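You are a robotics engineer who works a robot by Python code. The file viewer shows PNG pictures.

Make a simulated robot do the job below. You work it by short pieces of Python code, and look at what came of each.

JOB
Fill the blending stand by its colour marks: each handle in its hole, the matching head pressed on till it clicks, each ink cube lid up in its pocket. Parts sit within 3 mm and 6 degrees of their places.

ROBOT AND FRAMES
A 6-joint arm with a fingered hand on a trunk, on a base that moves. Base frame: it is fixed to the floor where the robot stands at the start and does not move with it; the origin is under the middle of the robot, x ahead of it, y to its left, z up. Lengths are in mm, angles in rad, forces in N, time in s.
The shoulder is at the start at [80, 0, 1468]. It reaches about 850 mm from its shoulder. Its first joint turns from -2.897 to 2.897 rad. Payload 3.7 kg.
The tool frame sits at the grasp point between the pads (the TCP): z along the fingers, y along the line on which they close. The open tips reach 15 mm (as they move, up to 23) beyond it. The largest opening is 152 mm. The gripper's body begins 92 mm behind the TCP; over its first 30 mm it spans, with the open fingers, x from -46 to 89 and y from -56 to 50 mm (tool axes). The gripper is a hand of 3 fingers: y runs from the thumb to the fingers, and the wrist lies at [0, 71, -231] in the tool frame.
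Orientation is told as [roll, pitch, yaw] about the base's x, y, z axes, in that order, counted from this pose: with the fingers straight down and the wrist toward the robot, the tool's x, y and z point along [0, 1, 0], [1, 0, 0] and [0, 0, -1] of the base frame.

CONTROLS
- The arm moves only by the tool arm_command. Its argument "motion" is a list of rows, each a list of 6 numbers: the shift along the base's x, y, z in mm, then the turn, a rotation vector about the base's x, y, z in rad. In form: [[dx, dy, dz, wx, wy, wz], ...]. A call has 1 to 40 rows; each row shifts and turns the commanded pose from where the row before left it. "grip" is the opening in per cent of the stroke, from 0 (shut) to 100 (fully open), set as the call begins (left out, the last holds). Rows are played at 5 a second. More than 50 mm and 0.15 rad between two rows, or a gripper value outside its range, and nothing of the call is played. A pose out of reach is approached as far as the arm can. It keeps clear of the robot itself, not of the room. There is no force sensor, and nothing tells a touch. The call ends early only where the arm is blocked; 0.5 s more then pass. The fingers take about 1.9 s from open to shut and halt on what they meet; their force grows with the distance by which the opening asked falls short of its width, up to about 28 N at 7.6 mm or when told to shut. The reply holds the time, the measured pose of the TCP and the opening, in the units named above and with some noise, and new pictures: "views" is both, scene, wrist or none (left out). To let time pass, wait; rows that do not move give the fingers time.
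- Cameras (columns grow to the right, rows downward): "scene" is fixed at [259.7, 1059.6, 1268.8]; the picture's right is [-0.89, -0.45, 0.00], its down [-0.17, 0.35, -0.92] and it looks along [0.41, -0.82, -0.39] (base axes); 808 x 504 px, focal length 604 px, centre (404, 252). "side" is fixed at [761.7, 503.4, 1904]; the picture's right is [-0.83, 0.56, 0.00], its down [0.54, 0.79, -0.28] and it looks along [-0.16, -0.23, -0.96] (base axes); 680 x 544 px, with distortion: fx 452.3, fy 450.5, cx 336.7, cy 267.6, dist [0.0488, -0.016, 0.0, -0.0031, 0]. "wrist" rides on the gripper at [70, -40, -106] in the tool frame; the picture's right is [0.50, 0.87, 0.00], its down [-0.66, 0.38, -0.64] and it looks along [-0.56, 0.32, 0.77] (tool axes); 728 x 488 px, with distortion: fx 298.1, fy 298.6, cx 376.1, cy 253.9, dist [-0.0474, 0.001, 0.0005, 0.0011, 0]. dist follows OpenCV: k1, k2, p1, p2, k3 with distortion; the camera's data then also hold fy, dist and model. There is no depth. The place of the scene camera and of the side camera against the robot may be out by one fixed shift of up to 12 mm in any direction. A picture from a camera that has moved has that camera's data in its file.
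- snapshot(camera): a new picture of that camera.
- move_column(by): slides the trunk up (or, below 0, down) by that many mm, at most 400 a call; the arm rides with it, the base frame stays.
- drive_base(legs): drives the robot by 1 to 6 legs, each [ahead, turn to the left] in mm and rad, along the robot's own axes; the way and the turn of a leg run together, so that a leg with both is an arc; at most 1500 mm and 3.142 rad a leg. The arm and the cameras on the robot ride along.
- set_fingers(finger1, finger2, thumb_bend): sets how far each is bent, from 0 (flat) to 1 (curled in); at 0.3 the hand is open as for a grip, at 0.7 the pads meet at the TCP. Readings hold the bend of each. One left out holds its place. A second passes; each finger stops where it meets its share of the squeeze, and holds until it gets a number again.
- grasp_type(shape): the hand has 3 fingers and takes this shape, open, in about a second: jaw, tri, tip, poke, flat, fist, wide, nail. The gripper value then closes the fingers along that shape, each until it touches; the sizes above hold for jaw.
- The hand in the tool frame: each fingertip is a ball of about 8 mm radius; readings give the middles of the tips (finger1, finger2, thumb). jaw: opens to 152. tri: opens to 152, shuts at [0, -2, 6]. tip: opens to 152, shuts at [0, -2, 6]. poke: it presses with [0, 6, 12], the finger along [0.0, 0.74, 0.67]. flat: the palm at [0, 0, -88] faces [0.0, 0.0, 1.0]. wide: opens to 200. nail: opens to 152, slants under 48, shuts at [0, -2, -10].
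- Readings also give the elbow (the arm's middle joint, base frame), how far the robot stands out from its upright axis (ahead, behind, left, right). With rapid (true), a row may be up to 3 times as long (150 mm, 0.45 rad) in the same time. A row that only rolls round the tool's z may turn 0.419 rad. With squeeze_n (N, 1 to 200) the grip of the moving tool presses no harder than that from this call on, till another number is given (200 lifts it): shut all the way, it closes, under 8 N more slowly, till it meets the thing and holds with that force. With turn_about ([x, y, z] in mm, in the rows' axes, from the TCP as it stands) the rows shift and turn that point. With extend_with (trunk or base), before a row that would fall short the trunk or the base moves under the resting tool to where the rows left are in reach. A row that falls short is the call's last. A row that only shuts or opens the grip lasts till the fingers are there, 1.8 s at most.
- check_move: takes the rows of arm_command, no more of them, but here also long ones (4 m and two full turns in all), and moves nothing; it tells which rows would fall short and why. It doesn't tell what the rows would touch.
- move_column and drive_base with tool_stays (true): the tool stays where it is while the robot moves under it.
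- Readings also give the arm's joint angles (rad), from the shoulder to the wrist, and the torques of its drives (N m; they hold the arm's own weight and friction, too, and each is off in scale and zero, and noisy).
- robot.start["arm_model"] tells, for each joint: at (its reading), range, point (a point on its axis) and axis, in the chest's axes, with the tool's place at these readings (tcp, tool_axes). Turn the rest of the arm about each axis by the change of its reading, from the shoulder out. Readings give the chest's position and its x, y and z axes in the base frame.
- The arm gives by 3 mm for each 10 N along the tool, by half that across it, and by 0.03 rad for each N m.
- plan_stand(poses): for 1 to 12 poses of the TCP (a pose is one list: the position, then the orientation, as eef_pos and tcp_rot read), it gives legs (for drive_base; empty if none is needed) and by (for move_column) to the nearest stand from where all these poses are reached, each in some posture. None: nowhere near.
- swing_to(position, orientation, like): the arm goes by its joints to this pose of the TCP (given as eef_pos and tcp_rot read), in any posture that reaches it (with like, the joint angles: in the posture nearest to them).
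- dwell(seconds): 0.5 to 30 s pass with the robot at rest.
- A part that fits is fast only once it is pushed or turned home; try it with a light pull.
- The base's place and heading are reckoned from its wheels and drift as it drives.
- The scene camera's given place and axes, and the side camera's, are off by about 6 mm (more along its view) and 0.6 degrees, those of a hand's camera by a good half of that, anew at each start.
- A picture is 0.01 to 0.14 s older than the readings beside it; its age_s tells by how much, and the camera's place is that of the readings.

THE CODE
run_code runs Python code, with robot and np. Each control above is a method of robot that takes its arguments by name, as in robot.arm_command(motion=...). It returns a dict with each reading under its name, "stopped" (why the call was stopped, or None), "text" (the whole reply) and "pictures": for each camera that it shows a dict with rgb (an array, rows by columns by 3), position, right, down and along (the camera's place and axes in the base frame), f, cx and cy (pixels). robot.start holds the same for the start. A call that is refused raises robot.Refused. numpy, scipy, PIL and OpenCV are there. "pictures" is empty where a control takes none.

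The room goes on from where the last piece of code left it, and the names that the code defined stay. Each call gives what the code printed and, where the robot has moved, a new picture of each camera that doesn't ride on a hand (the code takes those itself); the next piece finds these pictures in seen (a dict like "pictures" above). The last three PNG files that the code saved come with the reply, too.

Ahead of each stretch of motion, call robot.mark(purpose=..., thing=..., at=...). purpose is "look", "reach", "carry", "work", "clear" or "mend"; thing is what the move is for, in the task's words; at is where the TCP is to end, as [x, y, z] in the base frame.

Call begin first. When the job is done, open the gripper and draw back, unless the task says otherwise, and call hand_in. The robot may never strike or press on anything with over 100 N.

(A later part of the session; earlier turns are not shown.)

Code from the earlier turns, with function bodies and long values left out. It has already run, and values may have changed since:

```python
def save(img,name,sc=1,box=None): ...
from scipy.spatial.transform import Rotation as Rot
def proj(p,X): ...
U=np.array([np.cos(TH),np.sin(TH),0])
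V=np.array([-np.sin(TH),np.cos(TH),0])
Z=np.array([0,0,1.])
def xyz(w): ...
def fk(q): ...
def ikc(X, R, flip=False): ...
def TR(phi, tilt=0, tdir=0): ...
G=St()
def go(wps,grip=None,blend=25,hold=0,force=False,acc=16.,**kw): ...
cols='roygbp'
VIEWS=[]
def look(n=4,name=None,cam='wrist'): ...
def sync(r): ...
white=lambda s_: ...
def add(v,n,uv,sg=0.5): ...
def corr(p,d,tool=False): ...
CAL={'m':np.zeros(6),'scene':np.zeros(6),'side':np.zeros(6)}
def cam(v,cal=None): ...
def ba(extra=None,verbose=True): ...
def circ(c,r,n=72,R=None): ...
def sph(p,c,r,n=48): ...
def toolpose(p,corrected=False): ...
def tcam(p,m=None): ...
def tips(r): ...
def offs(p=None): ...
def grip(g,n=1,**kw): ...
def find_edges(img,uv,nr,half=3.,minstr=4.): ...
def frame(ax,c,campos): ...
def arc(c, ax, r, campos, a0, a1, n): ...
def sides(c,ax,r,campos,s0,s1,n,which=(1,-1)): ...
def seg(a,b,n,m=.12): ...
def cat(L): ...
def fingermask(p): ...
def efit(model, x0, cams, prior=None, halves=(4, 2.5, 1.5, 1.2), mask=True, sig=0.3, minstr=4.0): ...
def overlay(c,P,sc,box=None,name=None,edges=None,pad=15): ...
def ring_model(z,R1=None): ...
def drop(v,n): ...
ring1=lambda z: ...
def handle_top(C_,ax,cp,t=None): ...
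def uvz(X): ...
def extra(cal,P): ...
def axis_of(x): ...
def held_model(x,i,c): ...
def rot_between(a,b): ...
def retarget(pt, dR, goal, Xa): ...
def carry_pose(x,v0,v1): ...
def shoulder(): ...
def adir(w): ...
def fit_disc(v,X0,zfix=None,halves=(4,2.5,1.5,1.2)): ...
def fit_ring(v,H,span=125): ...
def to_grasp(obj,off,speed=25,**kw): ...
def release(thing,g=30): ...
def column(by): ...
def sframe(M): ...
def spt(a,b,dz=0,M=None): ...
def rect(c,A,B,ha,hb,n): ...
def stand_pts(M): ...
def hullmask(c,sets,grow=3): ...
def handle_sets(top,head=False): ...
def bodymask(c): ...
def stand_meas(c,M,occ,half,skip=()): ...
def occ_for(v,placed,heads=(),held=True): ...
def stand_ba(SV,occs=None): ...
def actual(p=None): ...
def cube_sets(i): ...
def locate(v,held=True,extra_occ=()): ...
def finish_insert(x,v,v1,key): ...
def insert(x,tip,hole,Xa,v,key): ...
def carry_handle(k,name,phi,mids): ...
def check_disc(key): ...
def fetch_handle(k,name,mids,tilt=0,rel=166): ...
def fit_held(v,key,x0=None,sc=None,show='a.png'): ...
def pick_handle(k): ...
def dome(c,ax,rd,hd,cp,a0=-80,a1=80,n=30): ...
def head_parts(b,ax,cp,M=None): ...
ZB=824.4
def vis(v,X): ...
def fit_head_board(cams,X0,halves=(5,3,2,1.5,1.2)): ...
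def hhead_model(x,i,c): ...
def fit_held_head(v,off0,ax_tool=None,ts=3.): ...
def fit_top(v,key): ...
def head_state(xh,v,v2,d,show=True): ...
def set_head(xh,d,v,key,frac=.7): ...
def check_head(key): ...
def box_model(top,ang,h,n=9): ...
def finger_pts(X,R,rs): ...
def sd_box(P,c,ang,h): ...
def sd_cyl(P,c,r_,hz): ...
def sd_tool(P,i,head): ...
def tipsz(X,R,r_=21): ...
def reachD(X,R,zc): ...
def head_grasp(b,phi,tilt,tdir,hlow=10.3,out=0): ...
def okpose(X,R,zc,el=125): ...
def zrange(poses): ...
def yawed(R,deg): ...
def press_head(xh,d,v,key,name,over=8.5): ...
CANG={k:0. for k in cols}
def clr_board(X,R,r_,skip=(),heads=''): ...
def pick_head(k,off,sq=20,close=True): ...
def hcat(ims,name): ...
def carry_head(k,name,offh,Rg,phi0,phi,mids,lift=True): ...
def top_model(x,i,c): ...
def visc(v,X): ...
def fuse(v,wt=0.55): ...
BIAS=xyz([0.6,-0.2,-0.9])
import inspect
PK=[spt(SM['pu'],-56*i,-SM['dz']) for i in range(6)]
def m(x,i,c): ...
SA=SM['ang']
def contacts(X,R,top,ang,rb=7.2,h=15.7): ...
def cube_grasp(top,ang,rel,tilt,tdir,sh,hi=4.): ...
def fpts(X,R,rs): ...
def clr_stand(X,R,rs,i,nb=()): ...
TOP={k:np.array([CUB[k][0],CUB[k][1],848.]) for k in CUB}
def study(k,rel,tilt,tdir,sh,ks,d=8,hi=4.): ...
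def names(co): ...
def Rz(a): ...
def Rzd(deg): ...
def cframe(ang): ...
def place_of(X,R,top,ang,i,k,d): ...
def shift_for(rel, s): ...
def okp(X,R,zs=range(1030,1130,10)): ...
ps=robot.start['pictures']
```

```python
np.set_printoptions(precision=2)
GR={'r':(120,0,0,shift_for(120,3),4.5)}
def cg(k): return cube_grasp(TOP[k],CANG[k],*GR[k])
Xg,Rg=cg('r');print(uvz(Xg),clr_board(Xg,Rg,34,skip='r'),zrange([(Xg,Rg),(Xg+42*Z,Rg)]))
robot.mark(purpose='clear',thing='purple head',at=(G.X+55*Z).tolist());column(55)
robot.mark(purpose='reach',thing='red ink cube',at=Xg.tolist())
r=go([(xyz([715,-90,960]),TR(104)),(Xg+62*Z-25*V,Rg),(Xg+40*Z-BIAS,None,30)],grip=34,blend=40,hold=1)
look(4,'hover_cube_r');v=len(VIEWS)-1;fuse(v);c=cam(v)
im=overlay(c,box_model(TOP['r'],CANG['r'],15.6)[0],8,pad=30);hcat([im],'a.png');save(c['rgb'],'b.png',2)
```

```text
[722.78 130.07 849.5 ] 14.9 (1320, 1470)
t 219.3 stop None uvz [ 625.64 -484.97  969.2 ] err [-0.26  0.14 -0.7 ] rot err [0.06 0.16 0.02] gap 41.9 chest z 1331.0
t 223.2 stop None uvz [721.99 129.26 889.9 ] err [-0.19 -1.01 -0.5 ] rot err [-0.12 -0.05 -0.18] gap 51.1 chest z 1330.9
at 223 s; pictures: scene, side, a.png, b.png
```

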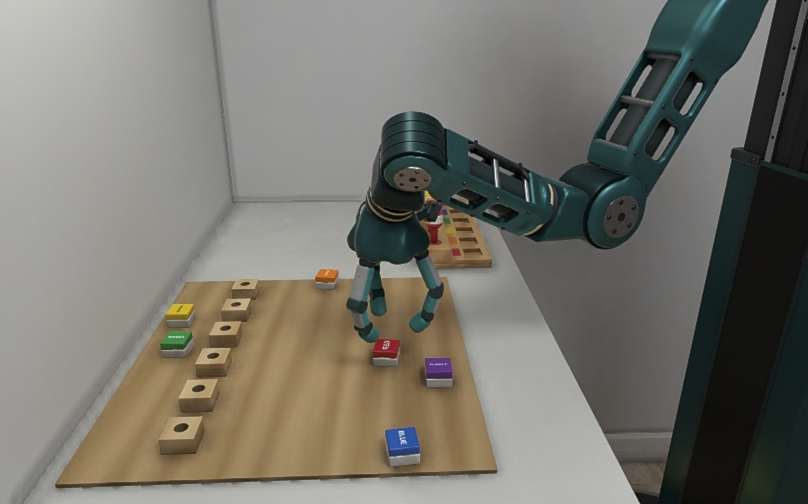

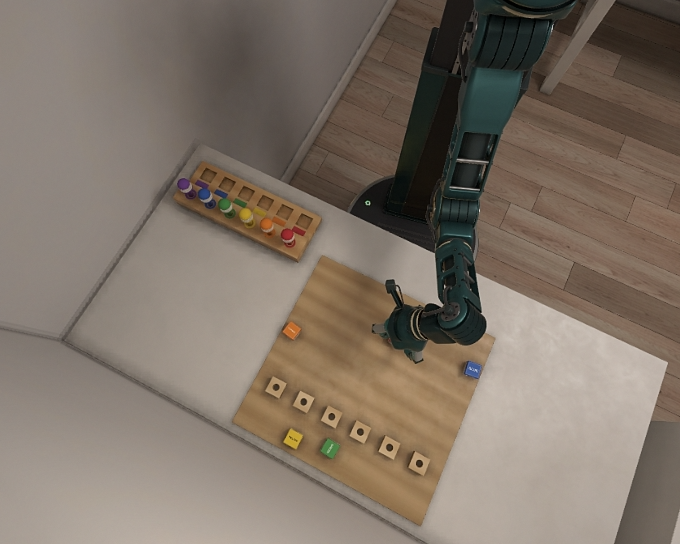

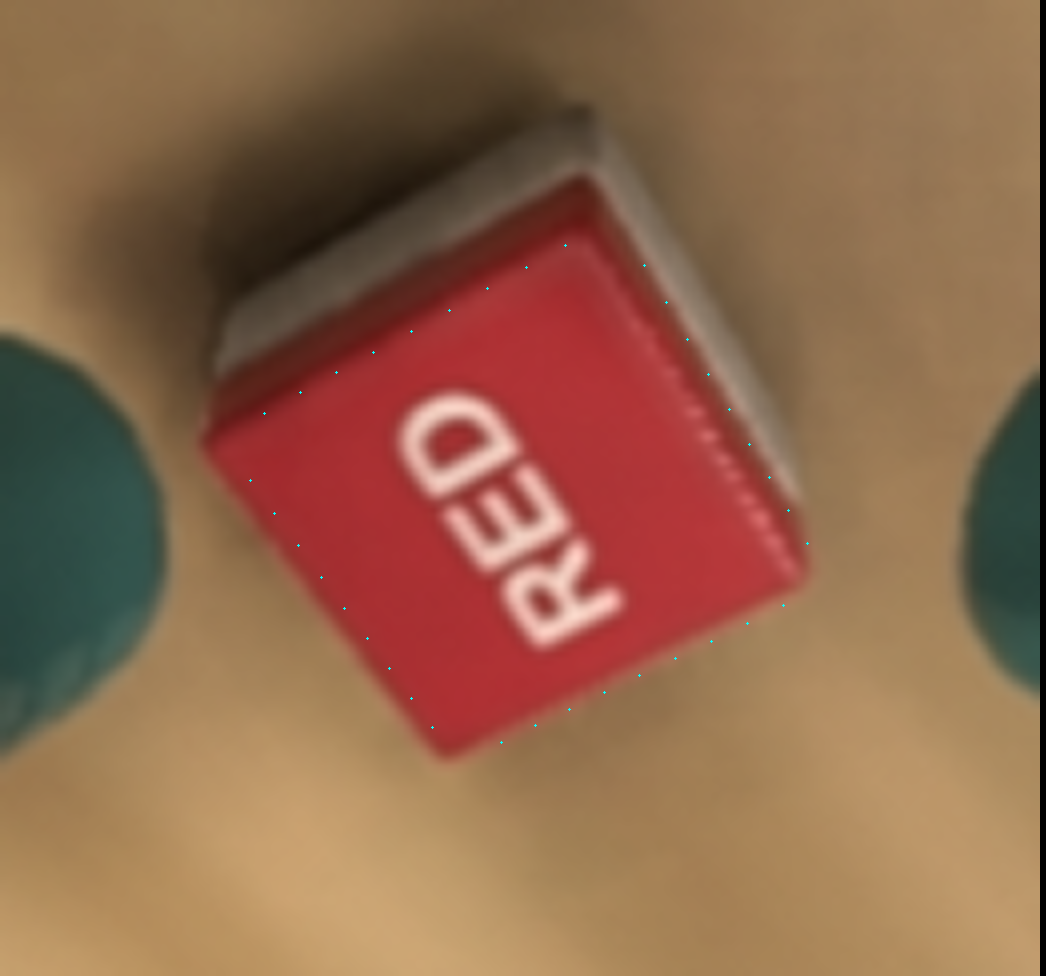

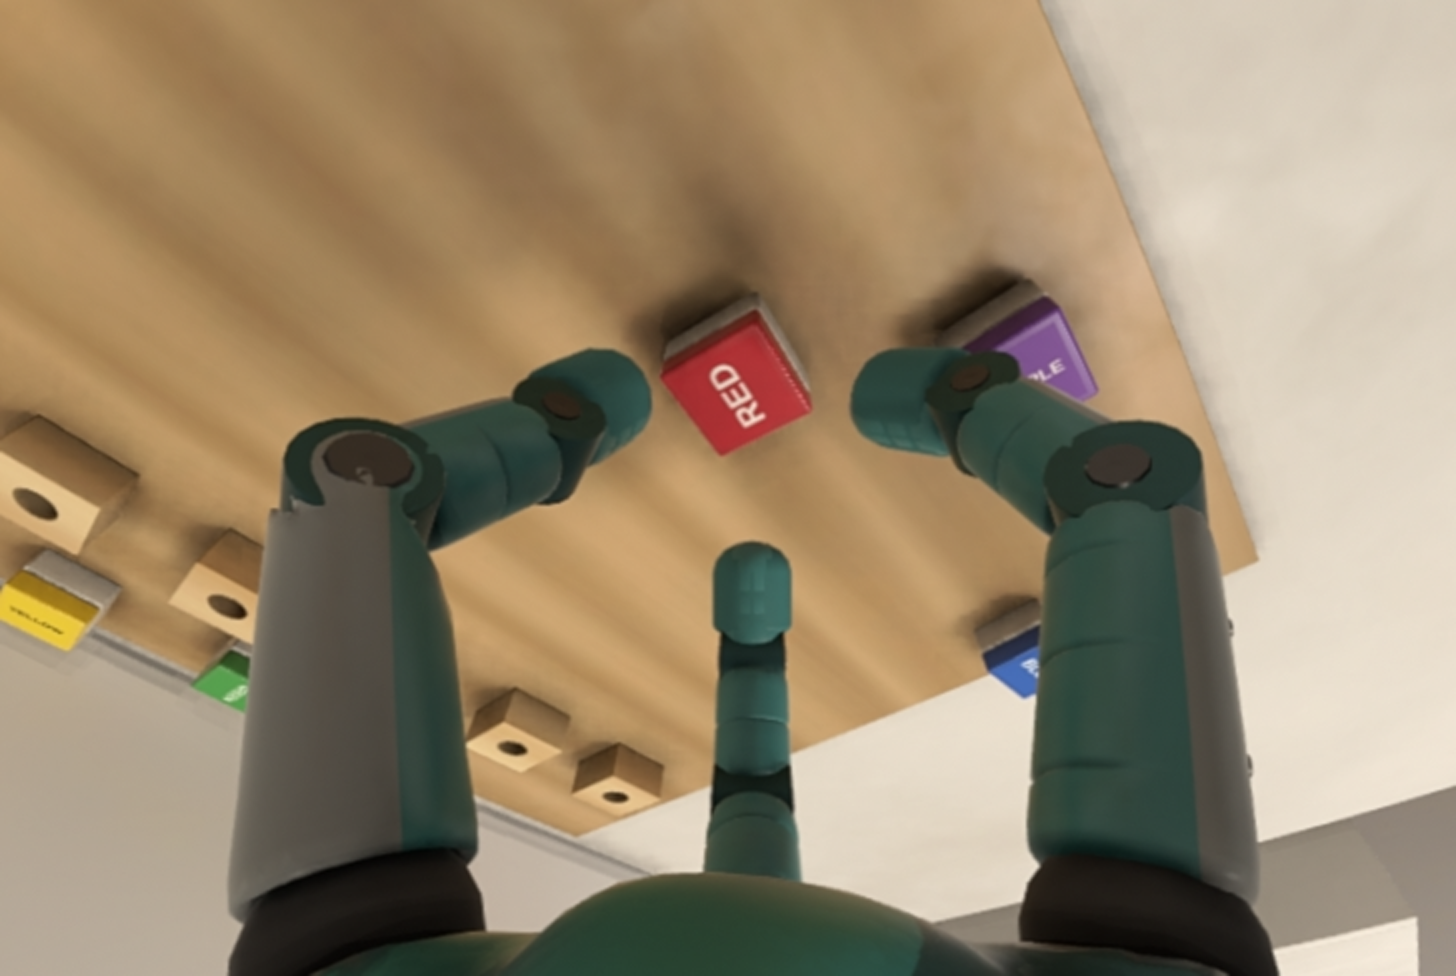

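```python
GEO=dict(hl=16.,hb=16.,rho=1.5,zl=13.,H=24.,rb=1.)
def cube_R(x): return Rot.from_rotvec(np.radians(x[4])*U+np.radians(x[5])*V).as_matrix()@cframe(x[3])
def cube_edges(x,cp,g=None,parts='tlbv',n=11):
    # x: top centre (3), yaw deg (table), tilts about U and V (deg)
    g=g or GEO;C=cube_R(x);q=(cp-x[:3])@C;L=[];lab=[];ez=np.array([0,0,1.])
    def sil(p0,t,half,rho,outw,n):
        s=np.linspace(-half,half,n)[:,None];P=p0+s*t;d=p0-q;d=d-(d@t)*t;nr=np.cross(t,d);nr/=np.linalg.norm(nr);nr*=np.sign(nr@outw);return P+rho*nr,np.tile(t,(n,1))
    near=[]
    for k,e in enumerate(np.array([[1.,0,0],[0,1,0],[-1,0,0],[0,-1,0]])):
        t=np.cross(ez,e);nearf=cube_edges.q@e>g['hb']+2 if cube_edges.q is not None else q@e>g['hb']+2;near.append(nearf)
        if not nearf:
            if 't' in parts: L.append(sil(e*(g['hl']-g['rho'])-g['rho']*ez,t,12.5,g['rho'],e+ez,n));lab+=['t%d'%k]*n
        else:
            if 'l' in parts: L.append(sil(e*(g['hl']-g['rho'])+(g['zl']-g['H']+g['rho'])*ez,t,12.5,g['rho'],e-ez,n));lab+=['l%d'%k]*n
            if 'b' in parts: L.append(sil(e*(g['hb']-g['rb'])+(g['rb']-g['H'])*ez,t,12.5,g['rb'],e-ez,n));lab+=['b%d'%k]*n
    if 'v' in parts:
        E=np.array([[1.,0,0],[0,1,0],[-1,0,0],[0,-1,0]])
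        for k in range(4):
            if near[k]!=near[(k+1)%4]:
                e=E[k]+E[(k+1)%4];L.append(sil(e*(g['hl']-g['rho'])-5.5*ez,ez,2.5,g['rho'],e,3));L.append(sil(e*(g['hb']-g['rb'])-18.5*ez,ez,3,g['rb'],e,3));lab+=['v%d'%k]*6
    P,Tn=cat(L);cube_edges.lab=np.array(lab);return x[:3]+P@C.T,Tn@C.T
cube_edges.q=None
def cube_resid(x,c,parts='tlbv',g=None):
    P,Tn=cube_edges(x,c['position'],g,parts);e,nr,ok=efit.M[0];d=((proj(c,P)-e)*nr).sum(1);lab=cube_edges.lab
    return {l:(int(ok[lab==l].sum()),round(float(np.median(d[(lab==l)&ok])),2)) for l in dict.fromkeys(lab.tolist()) if ok[lab==l].any()}
def fit_cube_board(k,v,parts='tlbv',zsd=.6):
    c=cam(v);x0=np.array([*TOP[k],CANG[k],0,0])
    x=efit(lambda x,i,c:cube_edges(x,c['position'],None,parts),x0,[c],prior=lambda x:np.array([(x[2]-848.2)/zsd*3,x[4]*20,x[5]*20]),halves=(4,2.5,1.5,1.2),minstr=3)
    print(k,'top',uvz(x[:3]),'ang',x[3:],'rms',round(efit.rms,2),efit.n,cube_resid(x,c,parts));return x
xr=fit_cube_board('r',v,zsd=10)
im=overlay(c,cube_edges(xr,c['position'])[0],9,pad=12)
cs_=corr(look(8,cam='scene'),CAL['scene']);xb=np.array([*TOP['b'],CANG['b'],0,0])
im2=overlay(cs_,cube_edges(xb,cs_['position'])[0],16,pad=8);hcat([im,im2],'a.png')
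```

```text
r top [728.2  129.76 845.84] ang [-9.67  0.    0.01] rms 0.19 76 {'t0': (11, 0.01), 't1': (11, -0.06), 'l2': (11, -0.13), 'b2': (11, 0.05), 'l3': (11, 0.13), 'b3': (10, -0.1), 'v1': (5, -0.51), 'v3': (6, 0.2)}
at 223 s; pictures: a.png
```

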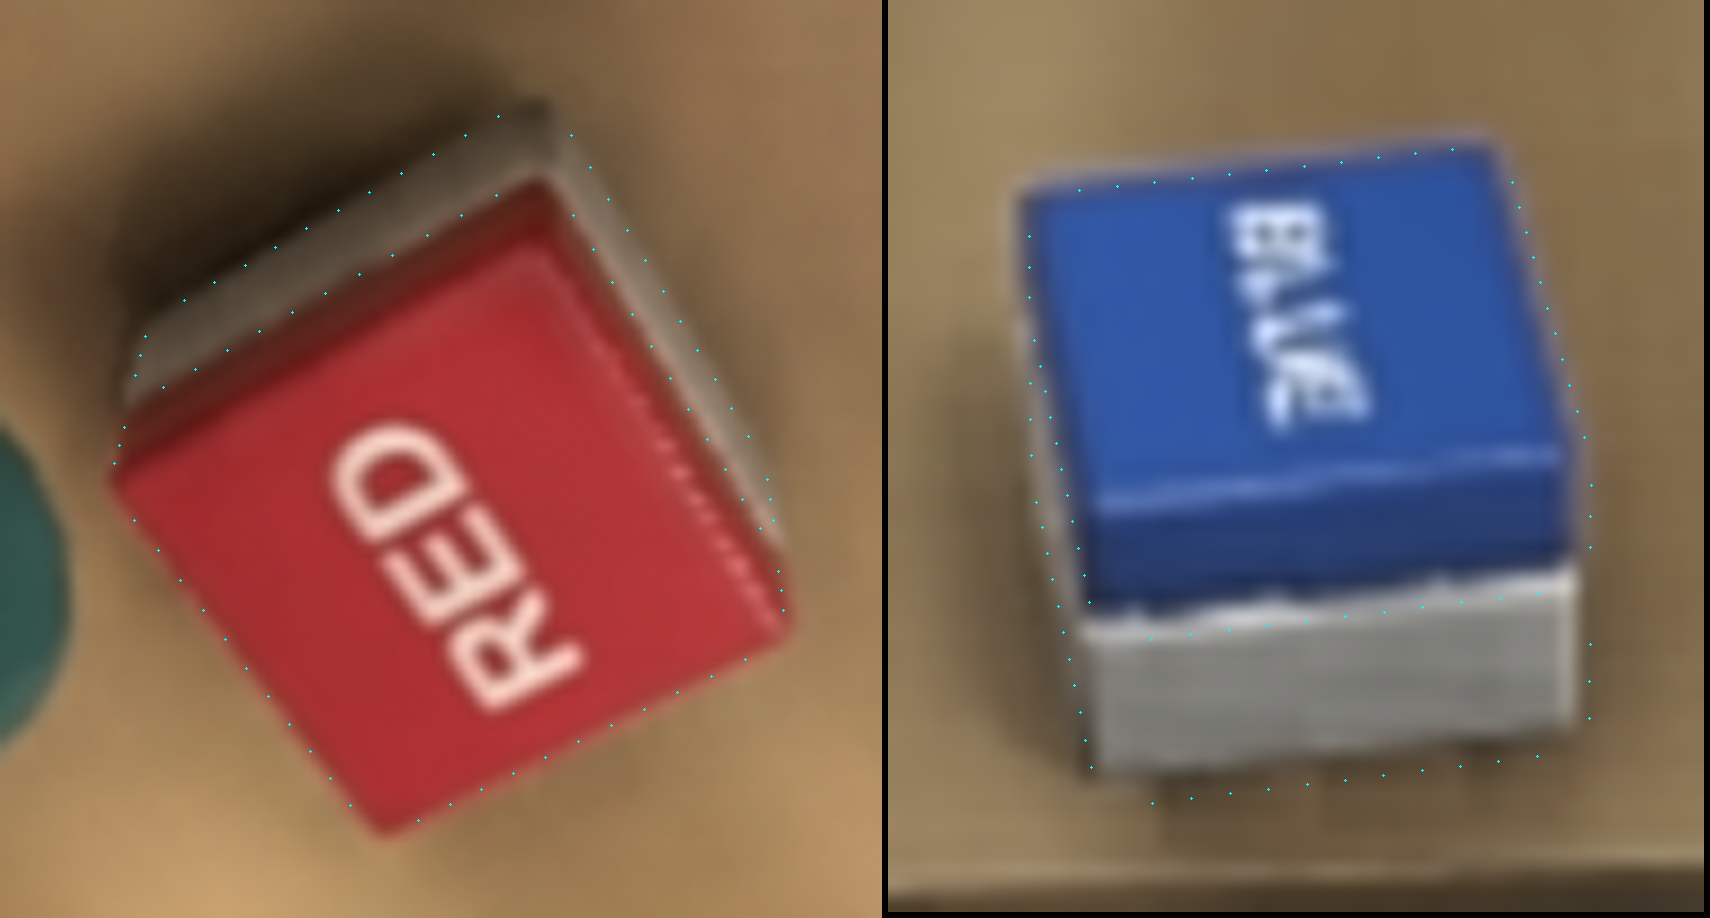

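```python
cand=[]
for vi,p in enumerate(VIEWS):
    c_=cam(vi)
    for k in cols:
        d=np.linalg.norm(TOP[k]-c_['position'])
        if d<240:
            xx=np.array([*TOP[k],CANG[k],0,0]);P=cube_edges(xx,c_['position'])[0];uv=proj(c_,P)
            if uv.min()>5 and uv[:,0].max()<720 and uv[:,1].max()<480 and (TOP[k]-c_['position'])@c_['along']>0:
                ii=uv.round().astype(int);fm=fingermask(c_)[ii[:,1],ii[:,0]].mean();cand.append((vi,k,round(d),round(fm,2),p['name']))
print(cand)
ims=[]
for vi,k,d,fm,nm in [q for q in cand if q[3]<0.25][:16]:
    c_=cam(vi);xx=np.array([*TOP[k],CANG[k],0,0]);uv=proj(c_,(TOP[k]-10*Z)[None])[0].astype(int)
    im=overlay(c_,cube_edges(xx,c_['position'])[0],4,box=(max(uv[0]-50,0),max(uv[1]-50,0),max(uv[0]-50,0)+100,max(uv[1]-50,0)+100));ims.append(im)
for j in range(0,min(len(ims),12),4): hcat(ims[j:j+4],'abc'[j//4]+'.png')
```

```text
[(3, 'g', 236, np.float64(0.28), 'hov_hr'), (4, 'g', 191, np.float64(0.58), 'at_hr'), (5, 'g', 191, np.float64(0.32), 'grip_hr'), (19, 'o', 210, np.float64(0.0), 'at_hy'), (19, 'y', 238, np.float64(0.26), 'at_hy'), (20, 'o', 210, np.float64(0.0), 'grip_hy'), (20, 'y', 238, np.float64(0.45), 'grip_hy'), (32, 'y', 226, np.float64(0.1), 'hov_hb'), (33, 'y', 194, np.float64(0.35), 'at_hb'), (34, 'y', 194, np.float64(0.12), 'grip_hb'), (40, 'g', 159, np.float64(0.0), 'at_hp'), (45, 'b', 215, np.float64(0.67), 'hov_head_o'), (45, 'p', 145, np.float64(0.0), 'hov_head_o'), (46, 'b', 190, np.float64(0.27), 'at_head_o'), (46, 'p', 104, np.float64(0.0), 'at_head_o'), (47, 'b', 190, np.float64(0.4), 'grip_head_o'), (47, 'p', 104, np.float64(0.0), 'grip_head_o'), (70, 'g', 147, np.float64(0.0), 'hov_head_g'), (71, 'g', 104, np.float64(0.0), 'at_head_g'), (72, 'g', 104, np.float64(0.0), 'grip_head_g'),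 (78, 'r', 144, np.float64(0.0), 'hov_head_b'), (78, 'p', 175, np.float64(0.0), 'hov_head_b'), (79, 'r', 102, np.float64(0.0), 'at_head_b'), (79, 'b', 226, np.float64(0.0), 'at_head_b'), (79, 'p', 143, np.float64(0.0), 'at_head_b'), (80, 'r', 102, np.float64(0.0), 'grip_head_b'), (80, 'b', 226, np.float64(0.27), 'grip_head_b'), (80, 'p', 143, np.float64(0.0), 'grip_head_b'), (95, 'r', 169, np.float64(0.0), 'hover_cube_r'), (95, 'p', 184, np.float64(0.36), 'hover_cube_r')]
at 223 s; pictures: a.png, b.png, c.png
```

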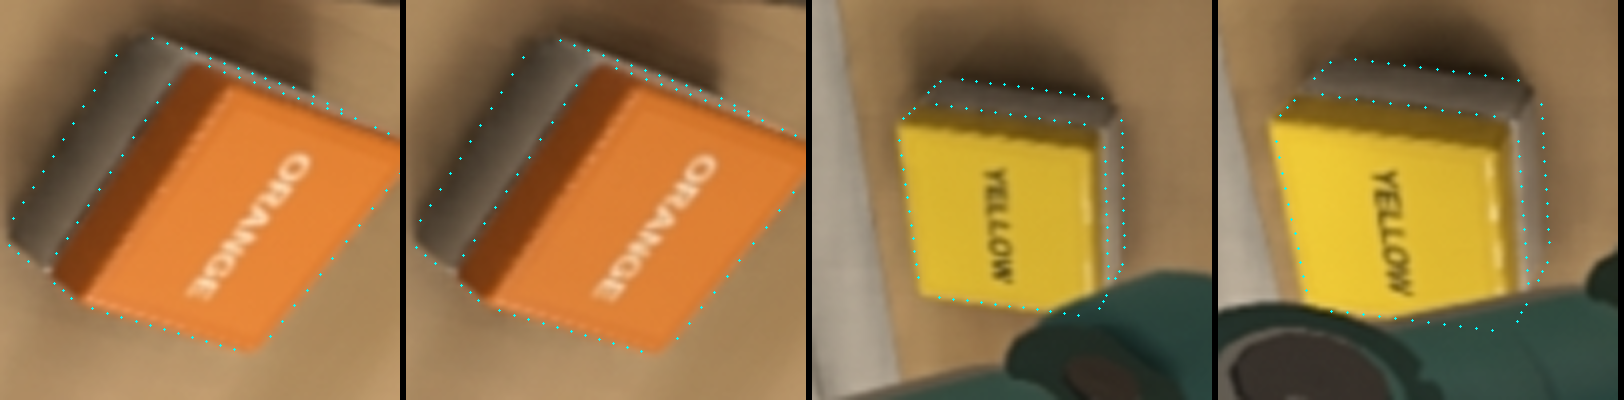

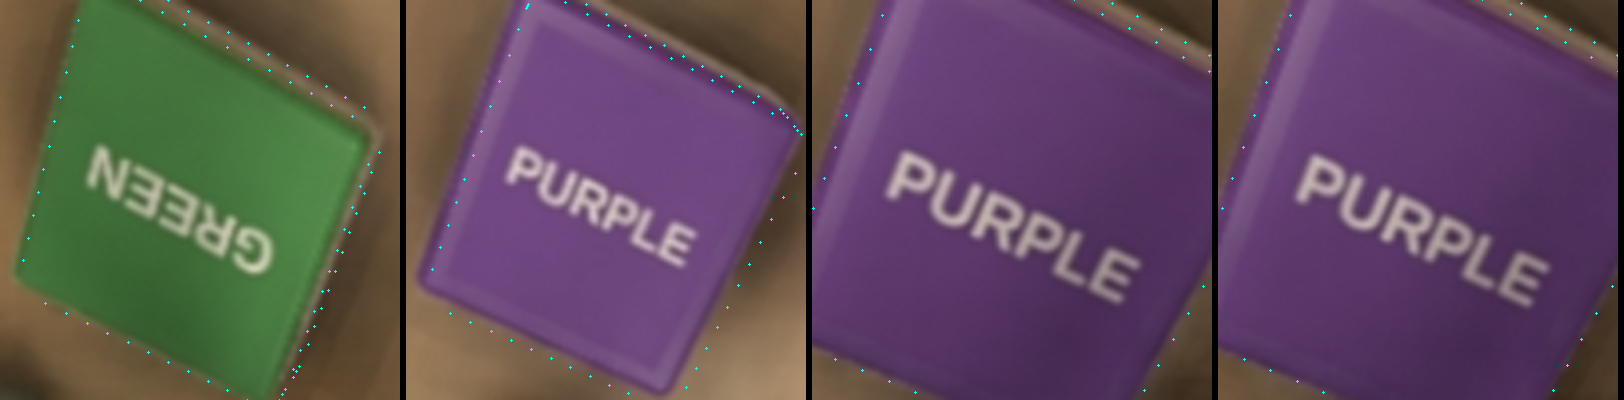

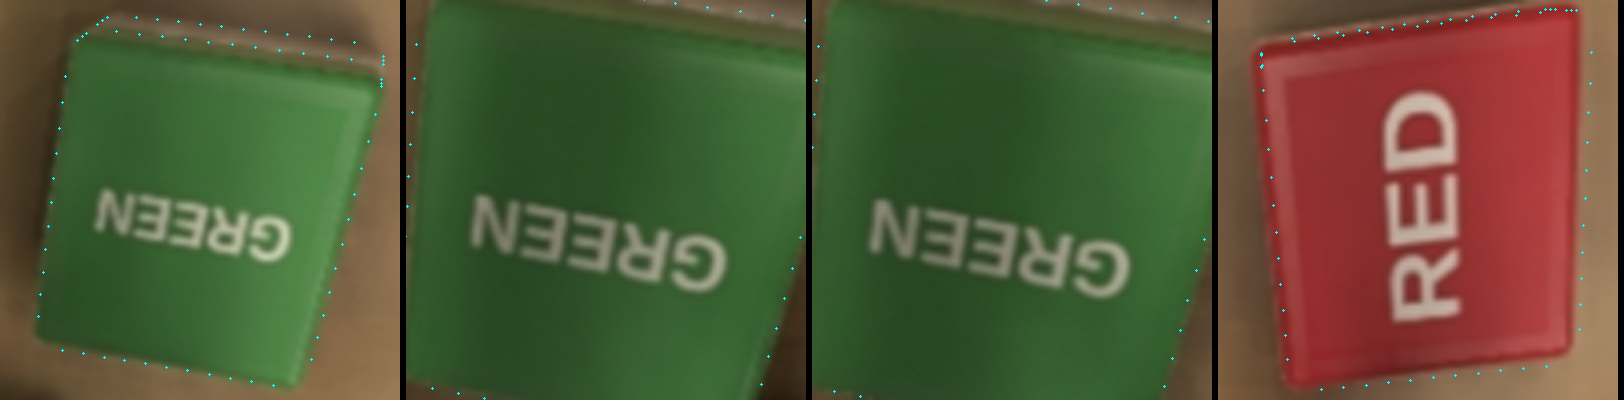

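```python
pairs=[(19,'o'),(32,'y'),(40,'g'),(45,'p'),(46,'p'),(70,'g'),(71,'g'),(78,'r'),(78,'p'),(79,'r'),(79,'p'),(95,'r')]
for vi,k in pairs:
    if vi not in CAL: fuse(vi)
cams=[cam(vi) for vi,k in pairs]+[cs_]*3;ks=[k for vi,k in pairs]+['b','p','r']
keys=['hl','hb','zl','H','rho']
def gof(x): g=dict(GEO);g.update(zip(keys,x[:5]));return g
def pose_i(x,i): y=x[5+4*i:9+4*i];return np.array([y[0],y[1],ZB+x[3]+y[2],y[3],0,0])
nearq=[(cams[i]['position']-TOP[k])@cframe(CANG[k]) for i,k in enumerate(ks)]
def mdl(x,i,c):
    cube_edges.q=nearq[i];o=cube_edges(pose_i(x,i),c['position'],gof(x),'tlb');cube_edges.q=None;return o
x0=np.concatenate([[15.6,16,13,23.5,1.5]]+[[*TOP[k][:2],0,CANG[k]] for k in ks])
pr=lambda x:np.concatenate([x[7::4]/.6*3,[(x[4]-1.5)/.3*3]])
xj=efit(mdl,x0,cams,prior=pr,halves=(6,4,2.5,1.5,1.2),minstr=3,mask=False)
print(dict(zip(keys,xj[:5].round(2))),efit.sd[:5],efit.rms,efit.n)
ims=[]
for i,k in enumerate(ks):
    P=mdl(xj,i,cams[i])[0];e,nr,ok=efit.M[i];d=((proj(cams[i],P)-e)*nr).sum(1);lab=cube_edges.lab
    print(k,uvz(pose_i(xj,i)[:3]),xj[7+4*i:9+4*i],{l:round(float(np.median(d[(lab==l)&ok])),2) for l in dict.fromkeys(lab.tolist()) if ok[lab==l].any()})
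    ims.append(overlay(cams[i],P,4 if i<12 else 10,pad=6))
hcat([ims[0],ims[1],ims[2],ims[3]],'a.png');hcat([ims[6],ims[9],ims[10]],'b.png');hcat(ims[11:],'c.png')
```

```text
{'hl': np.float64(15.74), 'hb': np.float64(15.5), 'zl': np.float64(12.68), 'H': np.float64(23.13), 'rho': np.float64(1.55)} [0.03 0.04 0.13 0.14 0.11] 0.26651933123756055 864
o [ 822.13 -103.    854.32] [  6.79 -11.24] {'l0': 0.1, 't1': -0.07, 't2': 0.07, 'l3': 0.86, 'b3': -0.24}
y [1023.93   12.54  849.84] [ 2.31 -1.08] {'t0': -0.17, 't1': 0.29, 'l2': -0.3, 'b2': 0.07, 'l3': 0.03, 'b3': 0.21}
g [1005.99   93.22  849.07] [ 1.55 -5.71] {'t0': 1.37, 't1': -0.2, 'l2': 0.49, 'b2': -0.2, 'l3': -0.55, 'b3': 0.24}
p [662.27 176.43 847.62] [ 0.09 -1.87] {'t0': -0.17, 't1': 0.35, 't2': -0.3, 'l3': 1.1, 'b3': 0.1}
p [661.39 178.25 847.36] [-0.17 -1.89] {'t0': -0.15, 't1': 0.18, 't2': -0.83, 'l3': 0.47, 'b3': -0.35}
g [1006.07   93.4   849.59] [ 2.06 -5.63] {'t0': 0.9, 't1': -0.11, 't2': 0.06, 'l3': 0.15, 'b3': -0.31}
g [1005.67   93.66  848.84] [ 1.31 -5.96] {'t0': -0.19, 't1': 0.21, 't2': -0.06, 'l3': 0.02, 'b3': 0.1}
r [726.53 128.89 848.88] [ 1.36 -9.23] {'t0': 0.3, 't1': -0.23, 't2': 0.25, 'l3': 0.02, 'b3': -0.14}
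p [663.72 176.68 850.39] [ 2.86 -1.9 ] {'l0': -0.17, 'b0': 0.16, 't1': 0.09, 't2': -0.06, 'l3': 0.04, 'b3': 0.12}
r [726.73 128.03 850.61] [ 3.08 -9.42] {'t0': -0.78, 't1': 0.19, 't2': -0.12, 'l3': 0.04, 'b3': 0.08}
p [663.07 177.16 849.22] [ 1.69 -1.63] {'l0': -0.11, 'b0': -0.33, 't1': 0.21, 't2': -0.15, 'l3': 0.08, 'b3': 0.24}
r [726.8  128.28 849.24] [ 1.71 -9.78] {'t0': -0.0, 't1': 0.02, 'l2': -0.26, 'b2': 0.31, 'l3': -0.05, 'b3': 0.11}
b [714.32 308.76 847.48] [-0.05  6.24] {'l0': -0.09, 'b0': 0.33, 'l1': -0.02, 'b1': -0.16, 't2': 0.0, 't3': -0.1}
p [662.17 176.43 847.49] [-0.03 -1.49] {'l0': -0.01, 'b0': -0.18, 'l1': 0.29, 'b1': -0.22, 't2': -0.05, 't3': -0.01}
r [726.13 126.78 847.45] [-0.07 -9.2 ] {'t0': -0.1, 'l1': 0.15, 'b1': -0.53, 'l2': -0.33, 'b2': 0.21, 't3': -0.48}
at 223 s; pictures: a.png, b.png, c.png
```

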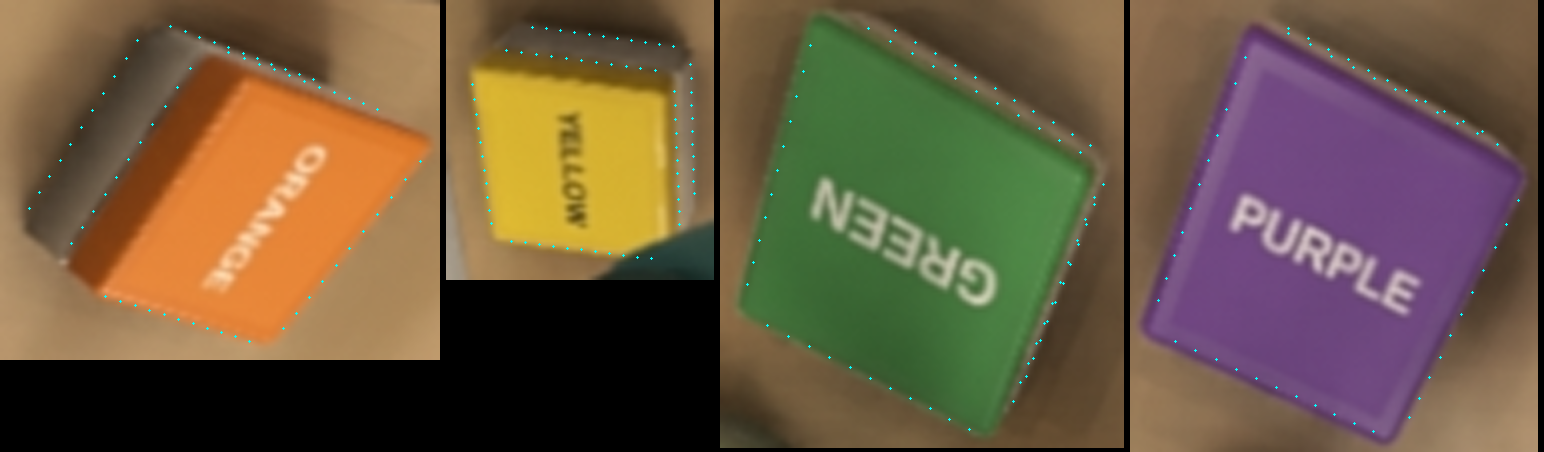

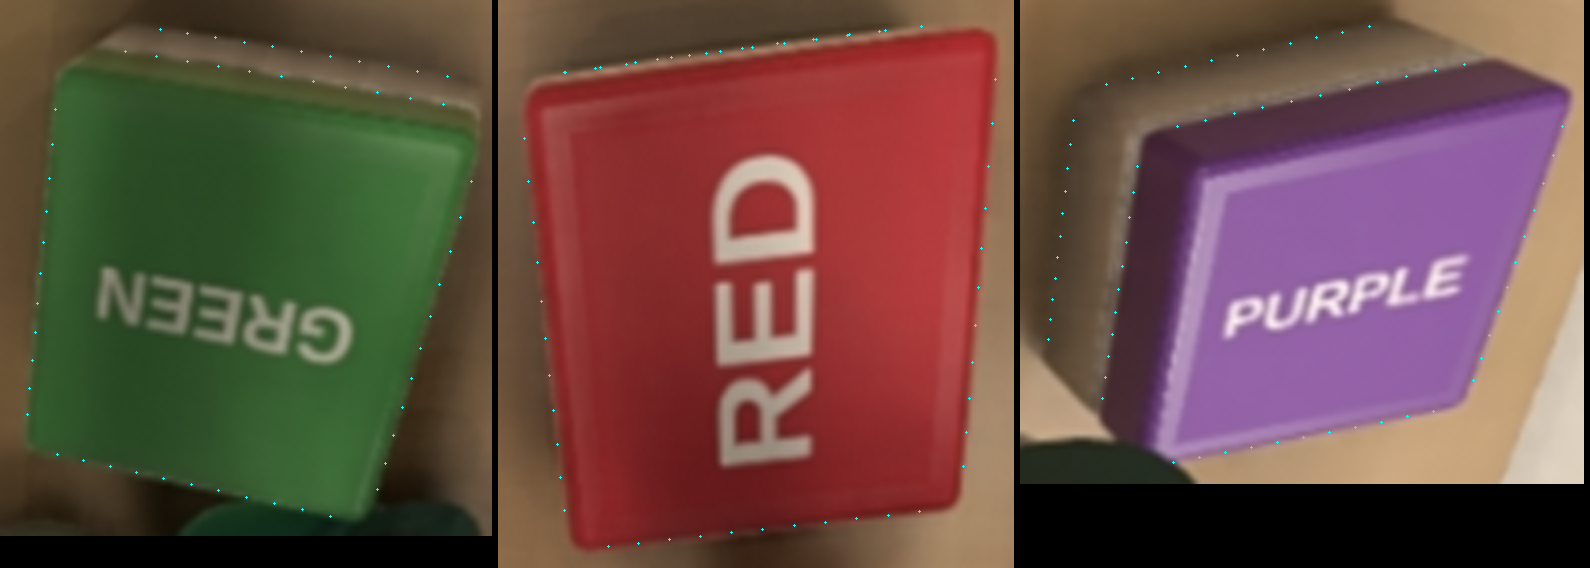

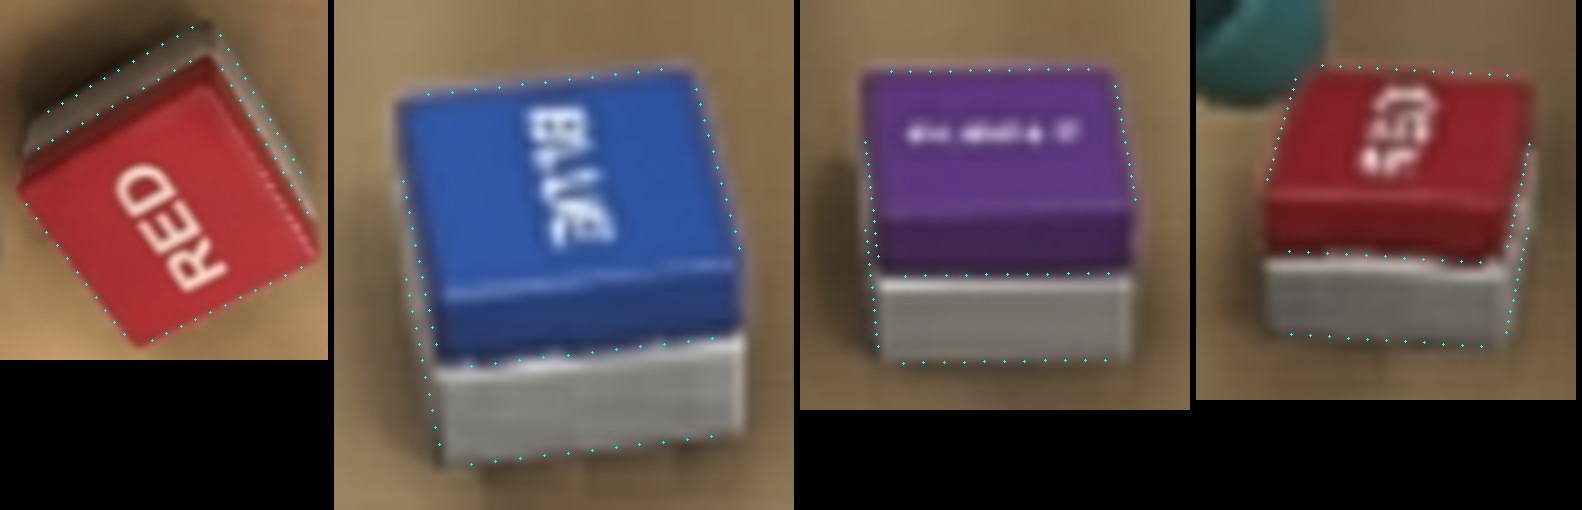

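```python
def firm(r,n=25): return np.repeat(np.asarray(r,float)/np.sqrt(n),n)
keep=[1,2,4,5,6,8,10,11,12,13,14]
cams0,ks0,nq0=cams,ks,nearq
cams=[cams0[i] for i in keep];ks=[ks0[i] for i in keep];nearq=[nq0[i] for i in keep]
x0=np.concatenate([[16,16,13,23.3,1.5]]+[[*xj[5+4*i:7+4*i],0,xj[8+4*i]] for i in keep])
pr=lambda x:firm(np.concatenate([x[7::4]/.6*2,[(x[4]-1.5)/.3*2]]),60)
xk=efit(mdl,x0,cams,prior=pr,halves=(4,2.5,1.5,1.2),minstr=3,mask=False)
print(dict(zip(keys,xk[:5].round(2))),efit.sd[:5],efit.rms,efit.n)
for i,k in enumerate(ks):
    P=mdl(xk,i,cams[i])[0];e,nr,ok=efit.M[i];d=((proj(cams[i],P)-e)*nr).sum(1);lab=cube_edges.lab
    print(k,uvz(pose_i(xk,i)[:3]),xk[7+4*i:9+4*i],{l:round(float(np.median(d[(lab==l)&ok])),2) for l in dict.fromkeys(lab.tolist()) if ok[lab==l].any()})
```

```text
Traceback (most recent call last):
  File "code98", line 7, in <module>
    xk=efit(mdl,x0,cams,prior=pr,halves=(4,2.5,1.5,1.2),minstr=3,mask=False)
  File "code23", line 47, in efit
    sol=least_squares(res,x,loss='cauchy',f_scale=1.5 if half<3 else 4);x=sol.x
  File "code23", line 44, in res
    out=[(((proj(c,model(x,i,c)[0])-M[i][0])*M[i][1]).sum(1))[M[i][2]]/sig for i,c in enumerate(cams)]
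            ~~~~~~~~~~~~~~~~~~~~~~~^~~~~~~~
ValueError: operands could not be broadcast together with shapes (66,2) (55,2)
at 223 s; pictures: none, as the robot has not moved
```

```python
def cube_edges(x,cp,g=None,parts='tlbv',n=11):
    g=g or GEO;C=cube_R(x);q=(cp-x[:3])@C;L=[];lab=[];ez=np.array([0,0,1.]);qq=q if cube_edges.q is None else cube_edges.q
    def sil(p0,t,half,rho,outw,n):
        s=np.linspace(-half,half,n)[:,None];P=p0+s*t;d=p0-q;d=d-(d@t)*t;nr=np.cross(t,d);nr/=np.linalg.norm(nr);nr*=np.sign(nr@outw);return P+rho*nr,np.tile(t,(n,1))
    E=np.array([[1.,0,0],[0,1,0],[-1,0,0],[0,-1,0]]);near=[qq@e>16 for e in E]
    for k,e in enumerate(E):
        t=np.cross(ez,e)
        if qq@e<13:
            if 't' in parts: L.append(sil(e*(g['hl']-g['rho'])-g['rho']*ez,t,12.5,g['rho'],e+ez,n));lab+=['t%d'%k]*n
        elif qq@e>28:
            if 'l' in parts: L.append(sil(e*(g['hl']-g['rho'])+(g['zl']-g['H']+g['rho'])*ez,t,12.5,g['rho'],e-ez,n));lab+=['l%d'%k]*n
            if 'b' in parts: L.append(sil(e*(g['hb']-g['rb'])+(g['rb']-g['H'])*ez,t,12.5,g['rb'],e-ez,n));lab+=['b%d'%k]*n
    if 'v' in parts:
        for k in range(4):
            if near[k]!=near[(k+1)%4]:
                e=E[k]+E[(k+1)%4];L.append(sil(e*(g['hl']-g['rho'])-5.5*ez,ez,2.5,g['rho'],e,3));L.append(sil(e*(g['hb']-g['rb'])-18*ez,ez,3,g['rb'],e,3));lab+=['v%d'%k]*6
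    P,Tn=cat(L);cube_edges.lab=np.array(lab);return x[:3]+P@C.T,Tn@C.T
cube_edges.q=None
xk=efit(mdl,x0,cams,prior=pr,halves=(4,2.5,1.5,1.2),minstr=3,mask=False)
print(dict(zip(keys,xk[:5].round(2))),efit.sd[:5],efit.rms,efit.n)
for i,k in enumerate(ks):
    P=mdl(xk,i,cams[i])[0];e,nr,ok=efit.M[i];d=((proj(cams[i],P)-e)*nr).sum(1);lab=cube_edges.lab
    print(k,uvz(pose_i(xk,i)[:3]),xk[7+4*i:9+4*i],{l:round(float(np.median(d[(lab==l)&ok])),2) for l in dict.fromkeys(lab.tolist()) if ok[lab==l].any()})
```

```text
{'hl': np.float64(15.9), 'hb': np.float64(15.91), 'zl': np.float64(12.35), 'H': np.float64(22.81), 'rho': np.float64(1.4)} [0.04 0.06 0.16 0.18 0.14] 0.2563764394567266 607
y [1024.82   13.75  847.29] [ 0.09 -1.2 ] {'t0': -0.14, 't1': 0.31, 'l2': -0.23, 'b2': 0.02, 'l3': 0.05, 'b3': 0.2}
g [1007.16   93.61  846.95] [-0.26 -5.38] {'t0': 0.1, 't1': -0.1, 'l3': -0.23, 'b3': 0.02}
p [661.84 178.15 847.21] [-0.   -1.66] {'t1': 0.0, 't2': -0.04}
g [1006.19   93.93  847.42] [ 0.21 -5.5 ] {'t0': 0.51, 't1': -0.07, 't2': 0.04, 'l3': 0.35, 'b3': -0.57}
g [1005.82   94.13  847.58] [ 0.38 -5.82] {'t0': -0.02, 't1': 0.17, 't2': 0.0, 'l3': 0.27, 'b3': -0.15}
p [662.58 177.71 848.16] [ 0.95 -1.97] {'l0': -0.07, 'b0': 0.27, 't1': 0.23, 't2': 0.05, 'l3': 0.11, 'b3': 0.08}
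p [662.07 178.08 847.83] [ 0.62 -1.64] {'l0': -0.07, 'b0': -0.23, 't1': 0.26, 't2': -0.08, 'l3': 0.1, 'b3': 0.18}
r [727.58 129.07 847.23] [ 0.03 -9.83] {'t0': -0.02, 't1': 0.03, 'l2': -0.16, 'b2': 0.21, 'l3': 0.0, 'b3': 0.06}
b [714.28 308.05 846.92] [-0.28  6.13] {'l0': -0.22, 'b0': 0.08, 'l1': -0.16, 'b1': -0.13, 't2': -0.17, 't3': -0.3}
p [662.17 175.82 847.06] [-0.15 -1.12] {'l0': -0.09, 'b0': -0.48, 'l1': 0.14, 'b1': -0.21, 't2': -0.13, 't3': -0.1}
r [726.21 125.93 847.01] [-0.2  -7.99] {'t0': -0.3, 'l1': 0.1, 'b1': -0.48, 'l2': -0.33, 'b2': 0.09, 't3': -0.59}
at 223 s; pictures: none, as the robot has not moved
```

```python
GEO.update(hl=15.92,hb=15.92,zl=12.4,H=22.9,rho=1.4);ZT=ZB+22.9
for k in TOP: TOP[k][2]=ZT
TOP['y']=xyz([1024.8,13.7,ZT]);TOP['g']=xyz([1006.3,93.9,ZT]);CANG['g']=-5.6;TOP['p']=xyz([662.1,178,ZT]);CANG['p']=-1.8;TOP['b']=xyz([714.3,309.5,ZT]);CANG['b']=6.2
def place_of(X,R,top,ang,i,k,d):
    dR=Rzd(SA+90*k-ang);return PK[i]+(22.9-d)*Z+dR@(X-top),dR@R
def fit_cube(x0,v,prior,parts='tlbv',halves=(5,3,2,1.3),tag=''):
    c=cam(v);cube_edges.q=(c['position']-x0[:3])@cube_R(x0)
    x=efit(lambda x,i,c:cube_edges(x,c['position'],None,parts),x0,[c],prior=prior,halves=halves,minstr=3)
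    print(tag,'top',uvz(x[:3]),'yaw,tilts',x[3:],'rms',round(efit.rms,2),efit.n,cube_resid(x,c,parts))
    P=cube_edges(x,c['position'],None,parts)[0][efit.M[0][2]];fit_cube.im=overlay(c,P,7,pad=22);cube_edges.q=None;return x
def fit_cube_board(k,v,zsd=.6):
    return fit_cube(np.array([*TOP[k],CANG[k],0,0]),v,lambda x:firm([(x[2]-ZT)/zsd*2,x[4]*20,x[5]*20]),tag=k)
def cube_down(k,v):
    x=fit_cube_board(k,v);TOP[k]=x[:3].copy();CANG[k]=x[3];Xg,Rg=cg(k);Xa,Ra=actual(VIEWS[v])
    dyaw=Rot.from_matrix(Rg@G.R.T).as_rotvec()
    print('move',uvz(Xg-Xa),np.degrees(dyaw));return Xg,Rg,Xa
Xg,Rg,Xa=cube_down('r',v)
r=go([(G.X+Xg-Xa,Rg,25)],hold=1)
look(4,'at_cube_r');v=len(VIEWS)-1;fuse(v);x=fit_cube_board('r',v);Xa,Ra=actual();print(contacts(Xa,Ra,x[:3],x[3]));hcat([fit_cube.im],'a.png')
```

```text
r top [727.6  129.12 847.17] yaw,tilts [-9.73 -0.01  0.01] rms 0.2 77 {'t0': (11, -0.01), 't1': (11, -0.05), 'l2': (11, -0.24), 'b2': (11, 0.13), 'l3': (11, 0.0), 'b3': (11, 0.04), 'v1': (5, -0.39), 'v3': (6, -0.07)}
move [  2.08  -0.31 -41.2 ] [0.  0.  0.4]
t 224.5 stop None uvz [725.08 129.27 849.3 ] err [ 0.81 -0.69  0.1 ] rot err [-0.12 -0.05 -0.06] gap 51.1 chest z 1330.9
r top [727.28 129.45 847.72] yaw,tilts [-9.57 -0.02  0.02] rms 0.49 75 {'t0': (11, 0.02), 't1': (11, 0.44), 'l2': (11, -0.27), 'b2': (11, 0.33), 'l3': (11, -0.31), 'b3': (11, 0.44), 'v1': (5, 0.03), 'v3': (4, -0.03)}
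[[ 20.25 -22.86  -0.6   -5.44]
 [ 27.25  11.1   22.87  -5.56]
 [ 25.6   10.11 -22.9   -5.46]]
at 225 s; pictures: scene, side, a.png
```

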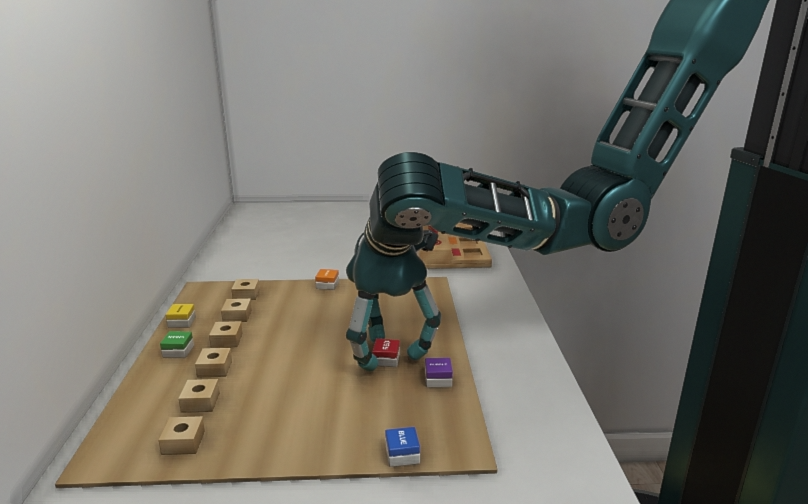

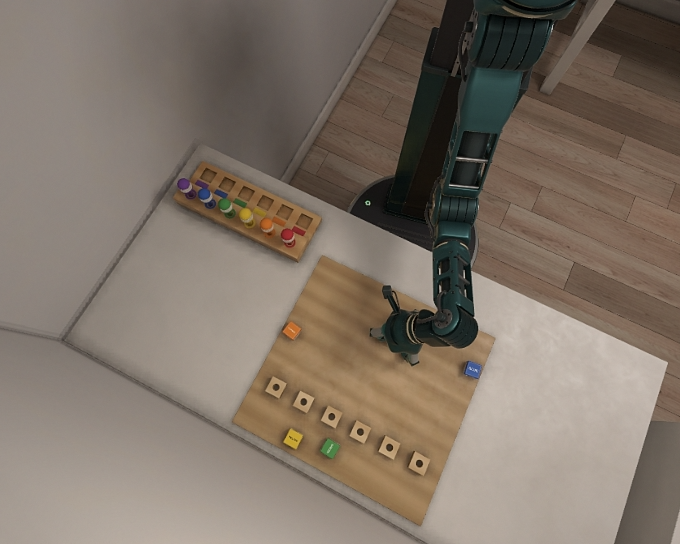

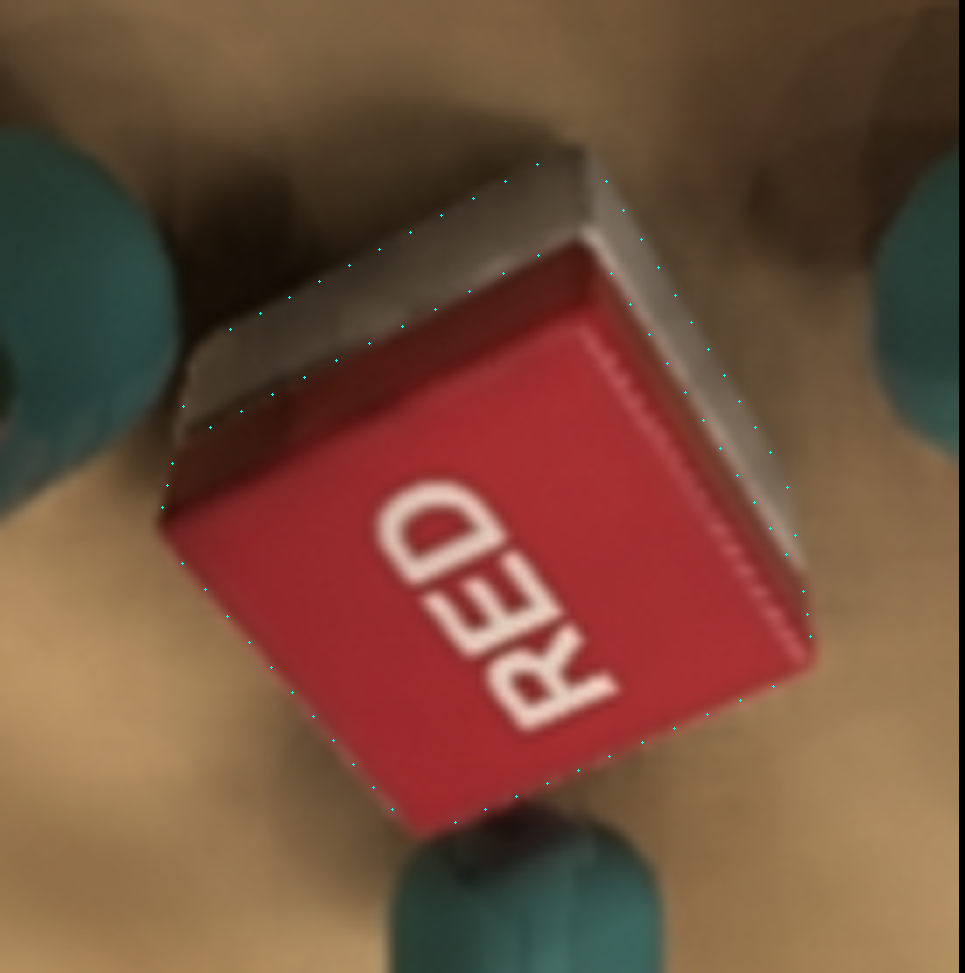

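```python
xat=x.copy();vat=v
grip(0,squeeze_n=12)
look(4,'grip_cube_r');v=len(VIEWS)-1;CAL[v]=CAL[vat].copy();fuse(v)
x=fit_cube(xat,v,lambda x:firm([(x[2]-xat[2])/.6*2,x[4]/1.,x[5]/1.]),halves=(7,4,2.5,1.3),tag='held');Xa,Ra=actual();print(contacts(Xa,Ra,x[:3],x[3]));hcat([fit_cube.im],'a.png')
```

```text
t 225.8 stop None uvz [724.95 129.45 849.5 ] err [ 0.69 -0.5   0.3 ] rot err [-0.12 -0.05 -0.06] gap 32.4 chest z 1330.9
[[18.0, 9.7, 6.6], [-24.0, 14.3, 6.1], [0.3, -26.6, 7.2]] [0.63, 0.6, 0.61]
held top [728.45 130.58 847.69] yaw,tilts [-9.36 -1.59  0.5 ] rms 0.13 44 {'t0': (11, 0.01), 't1': (6, -0.03), 'l2': (4, 0.2), 'b2': (5, 0.04), 'l3': (7, -0.06), 'b3': (8, 0.05), 'v1': (3, 0.01)}
[[ 19.2  -22.85  -1.79  -5.36]
 [ 28.75  10.9   22.87  -5.46]
 [ 24.1    8.25 -22.89  -5.37]]
at 226 s; pictures: scene, side, a.png
```

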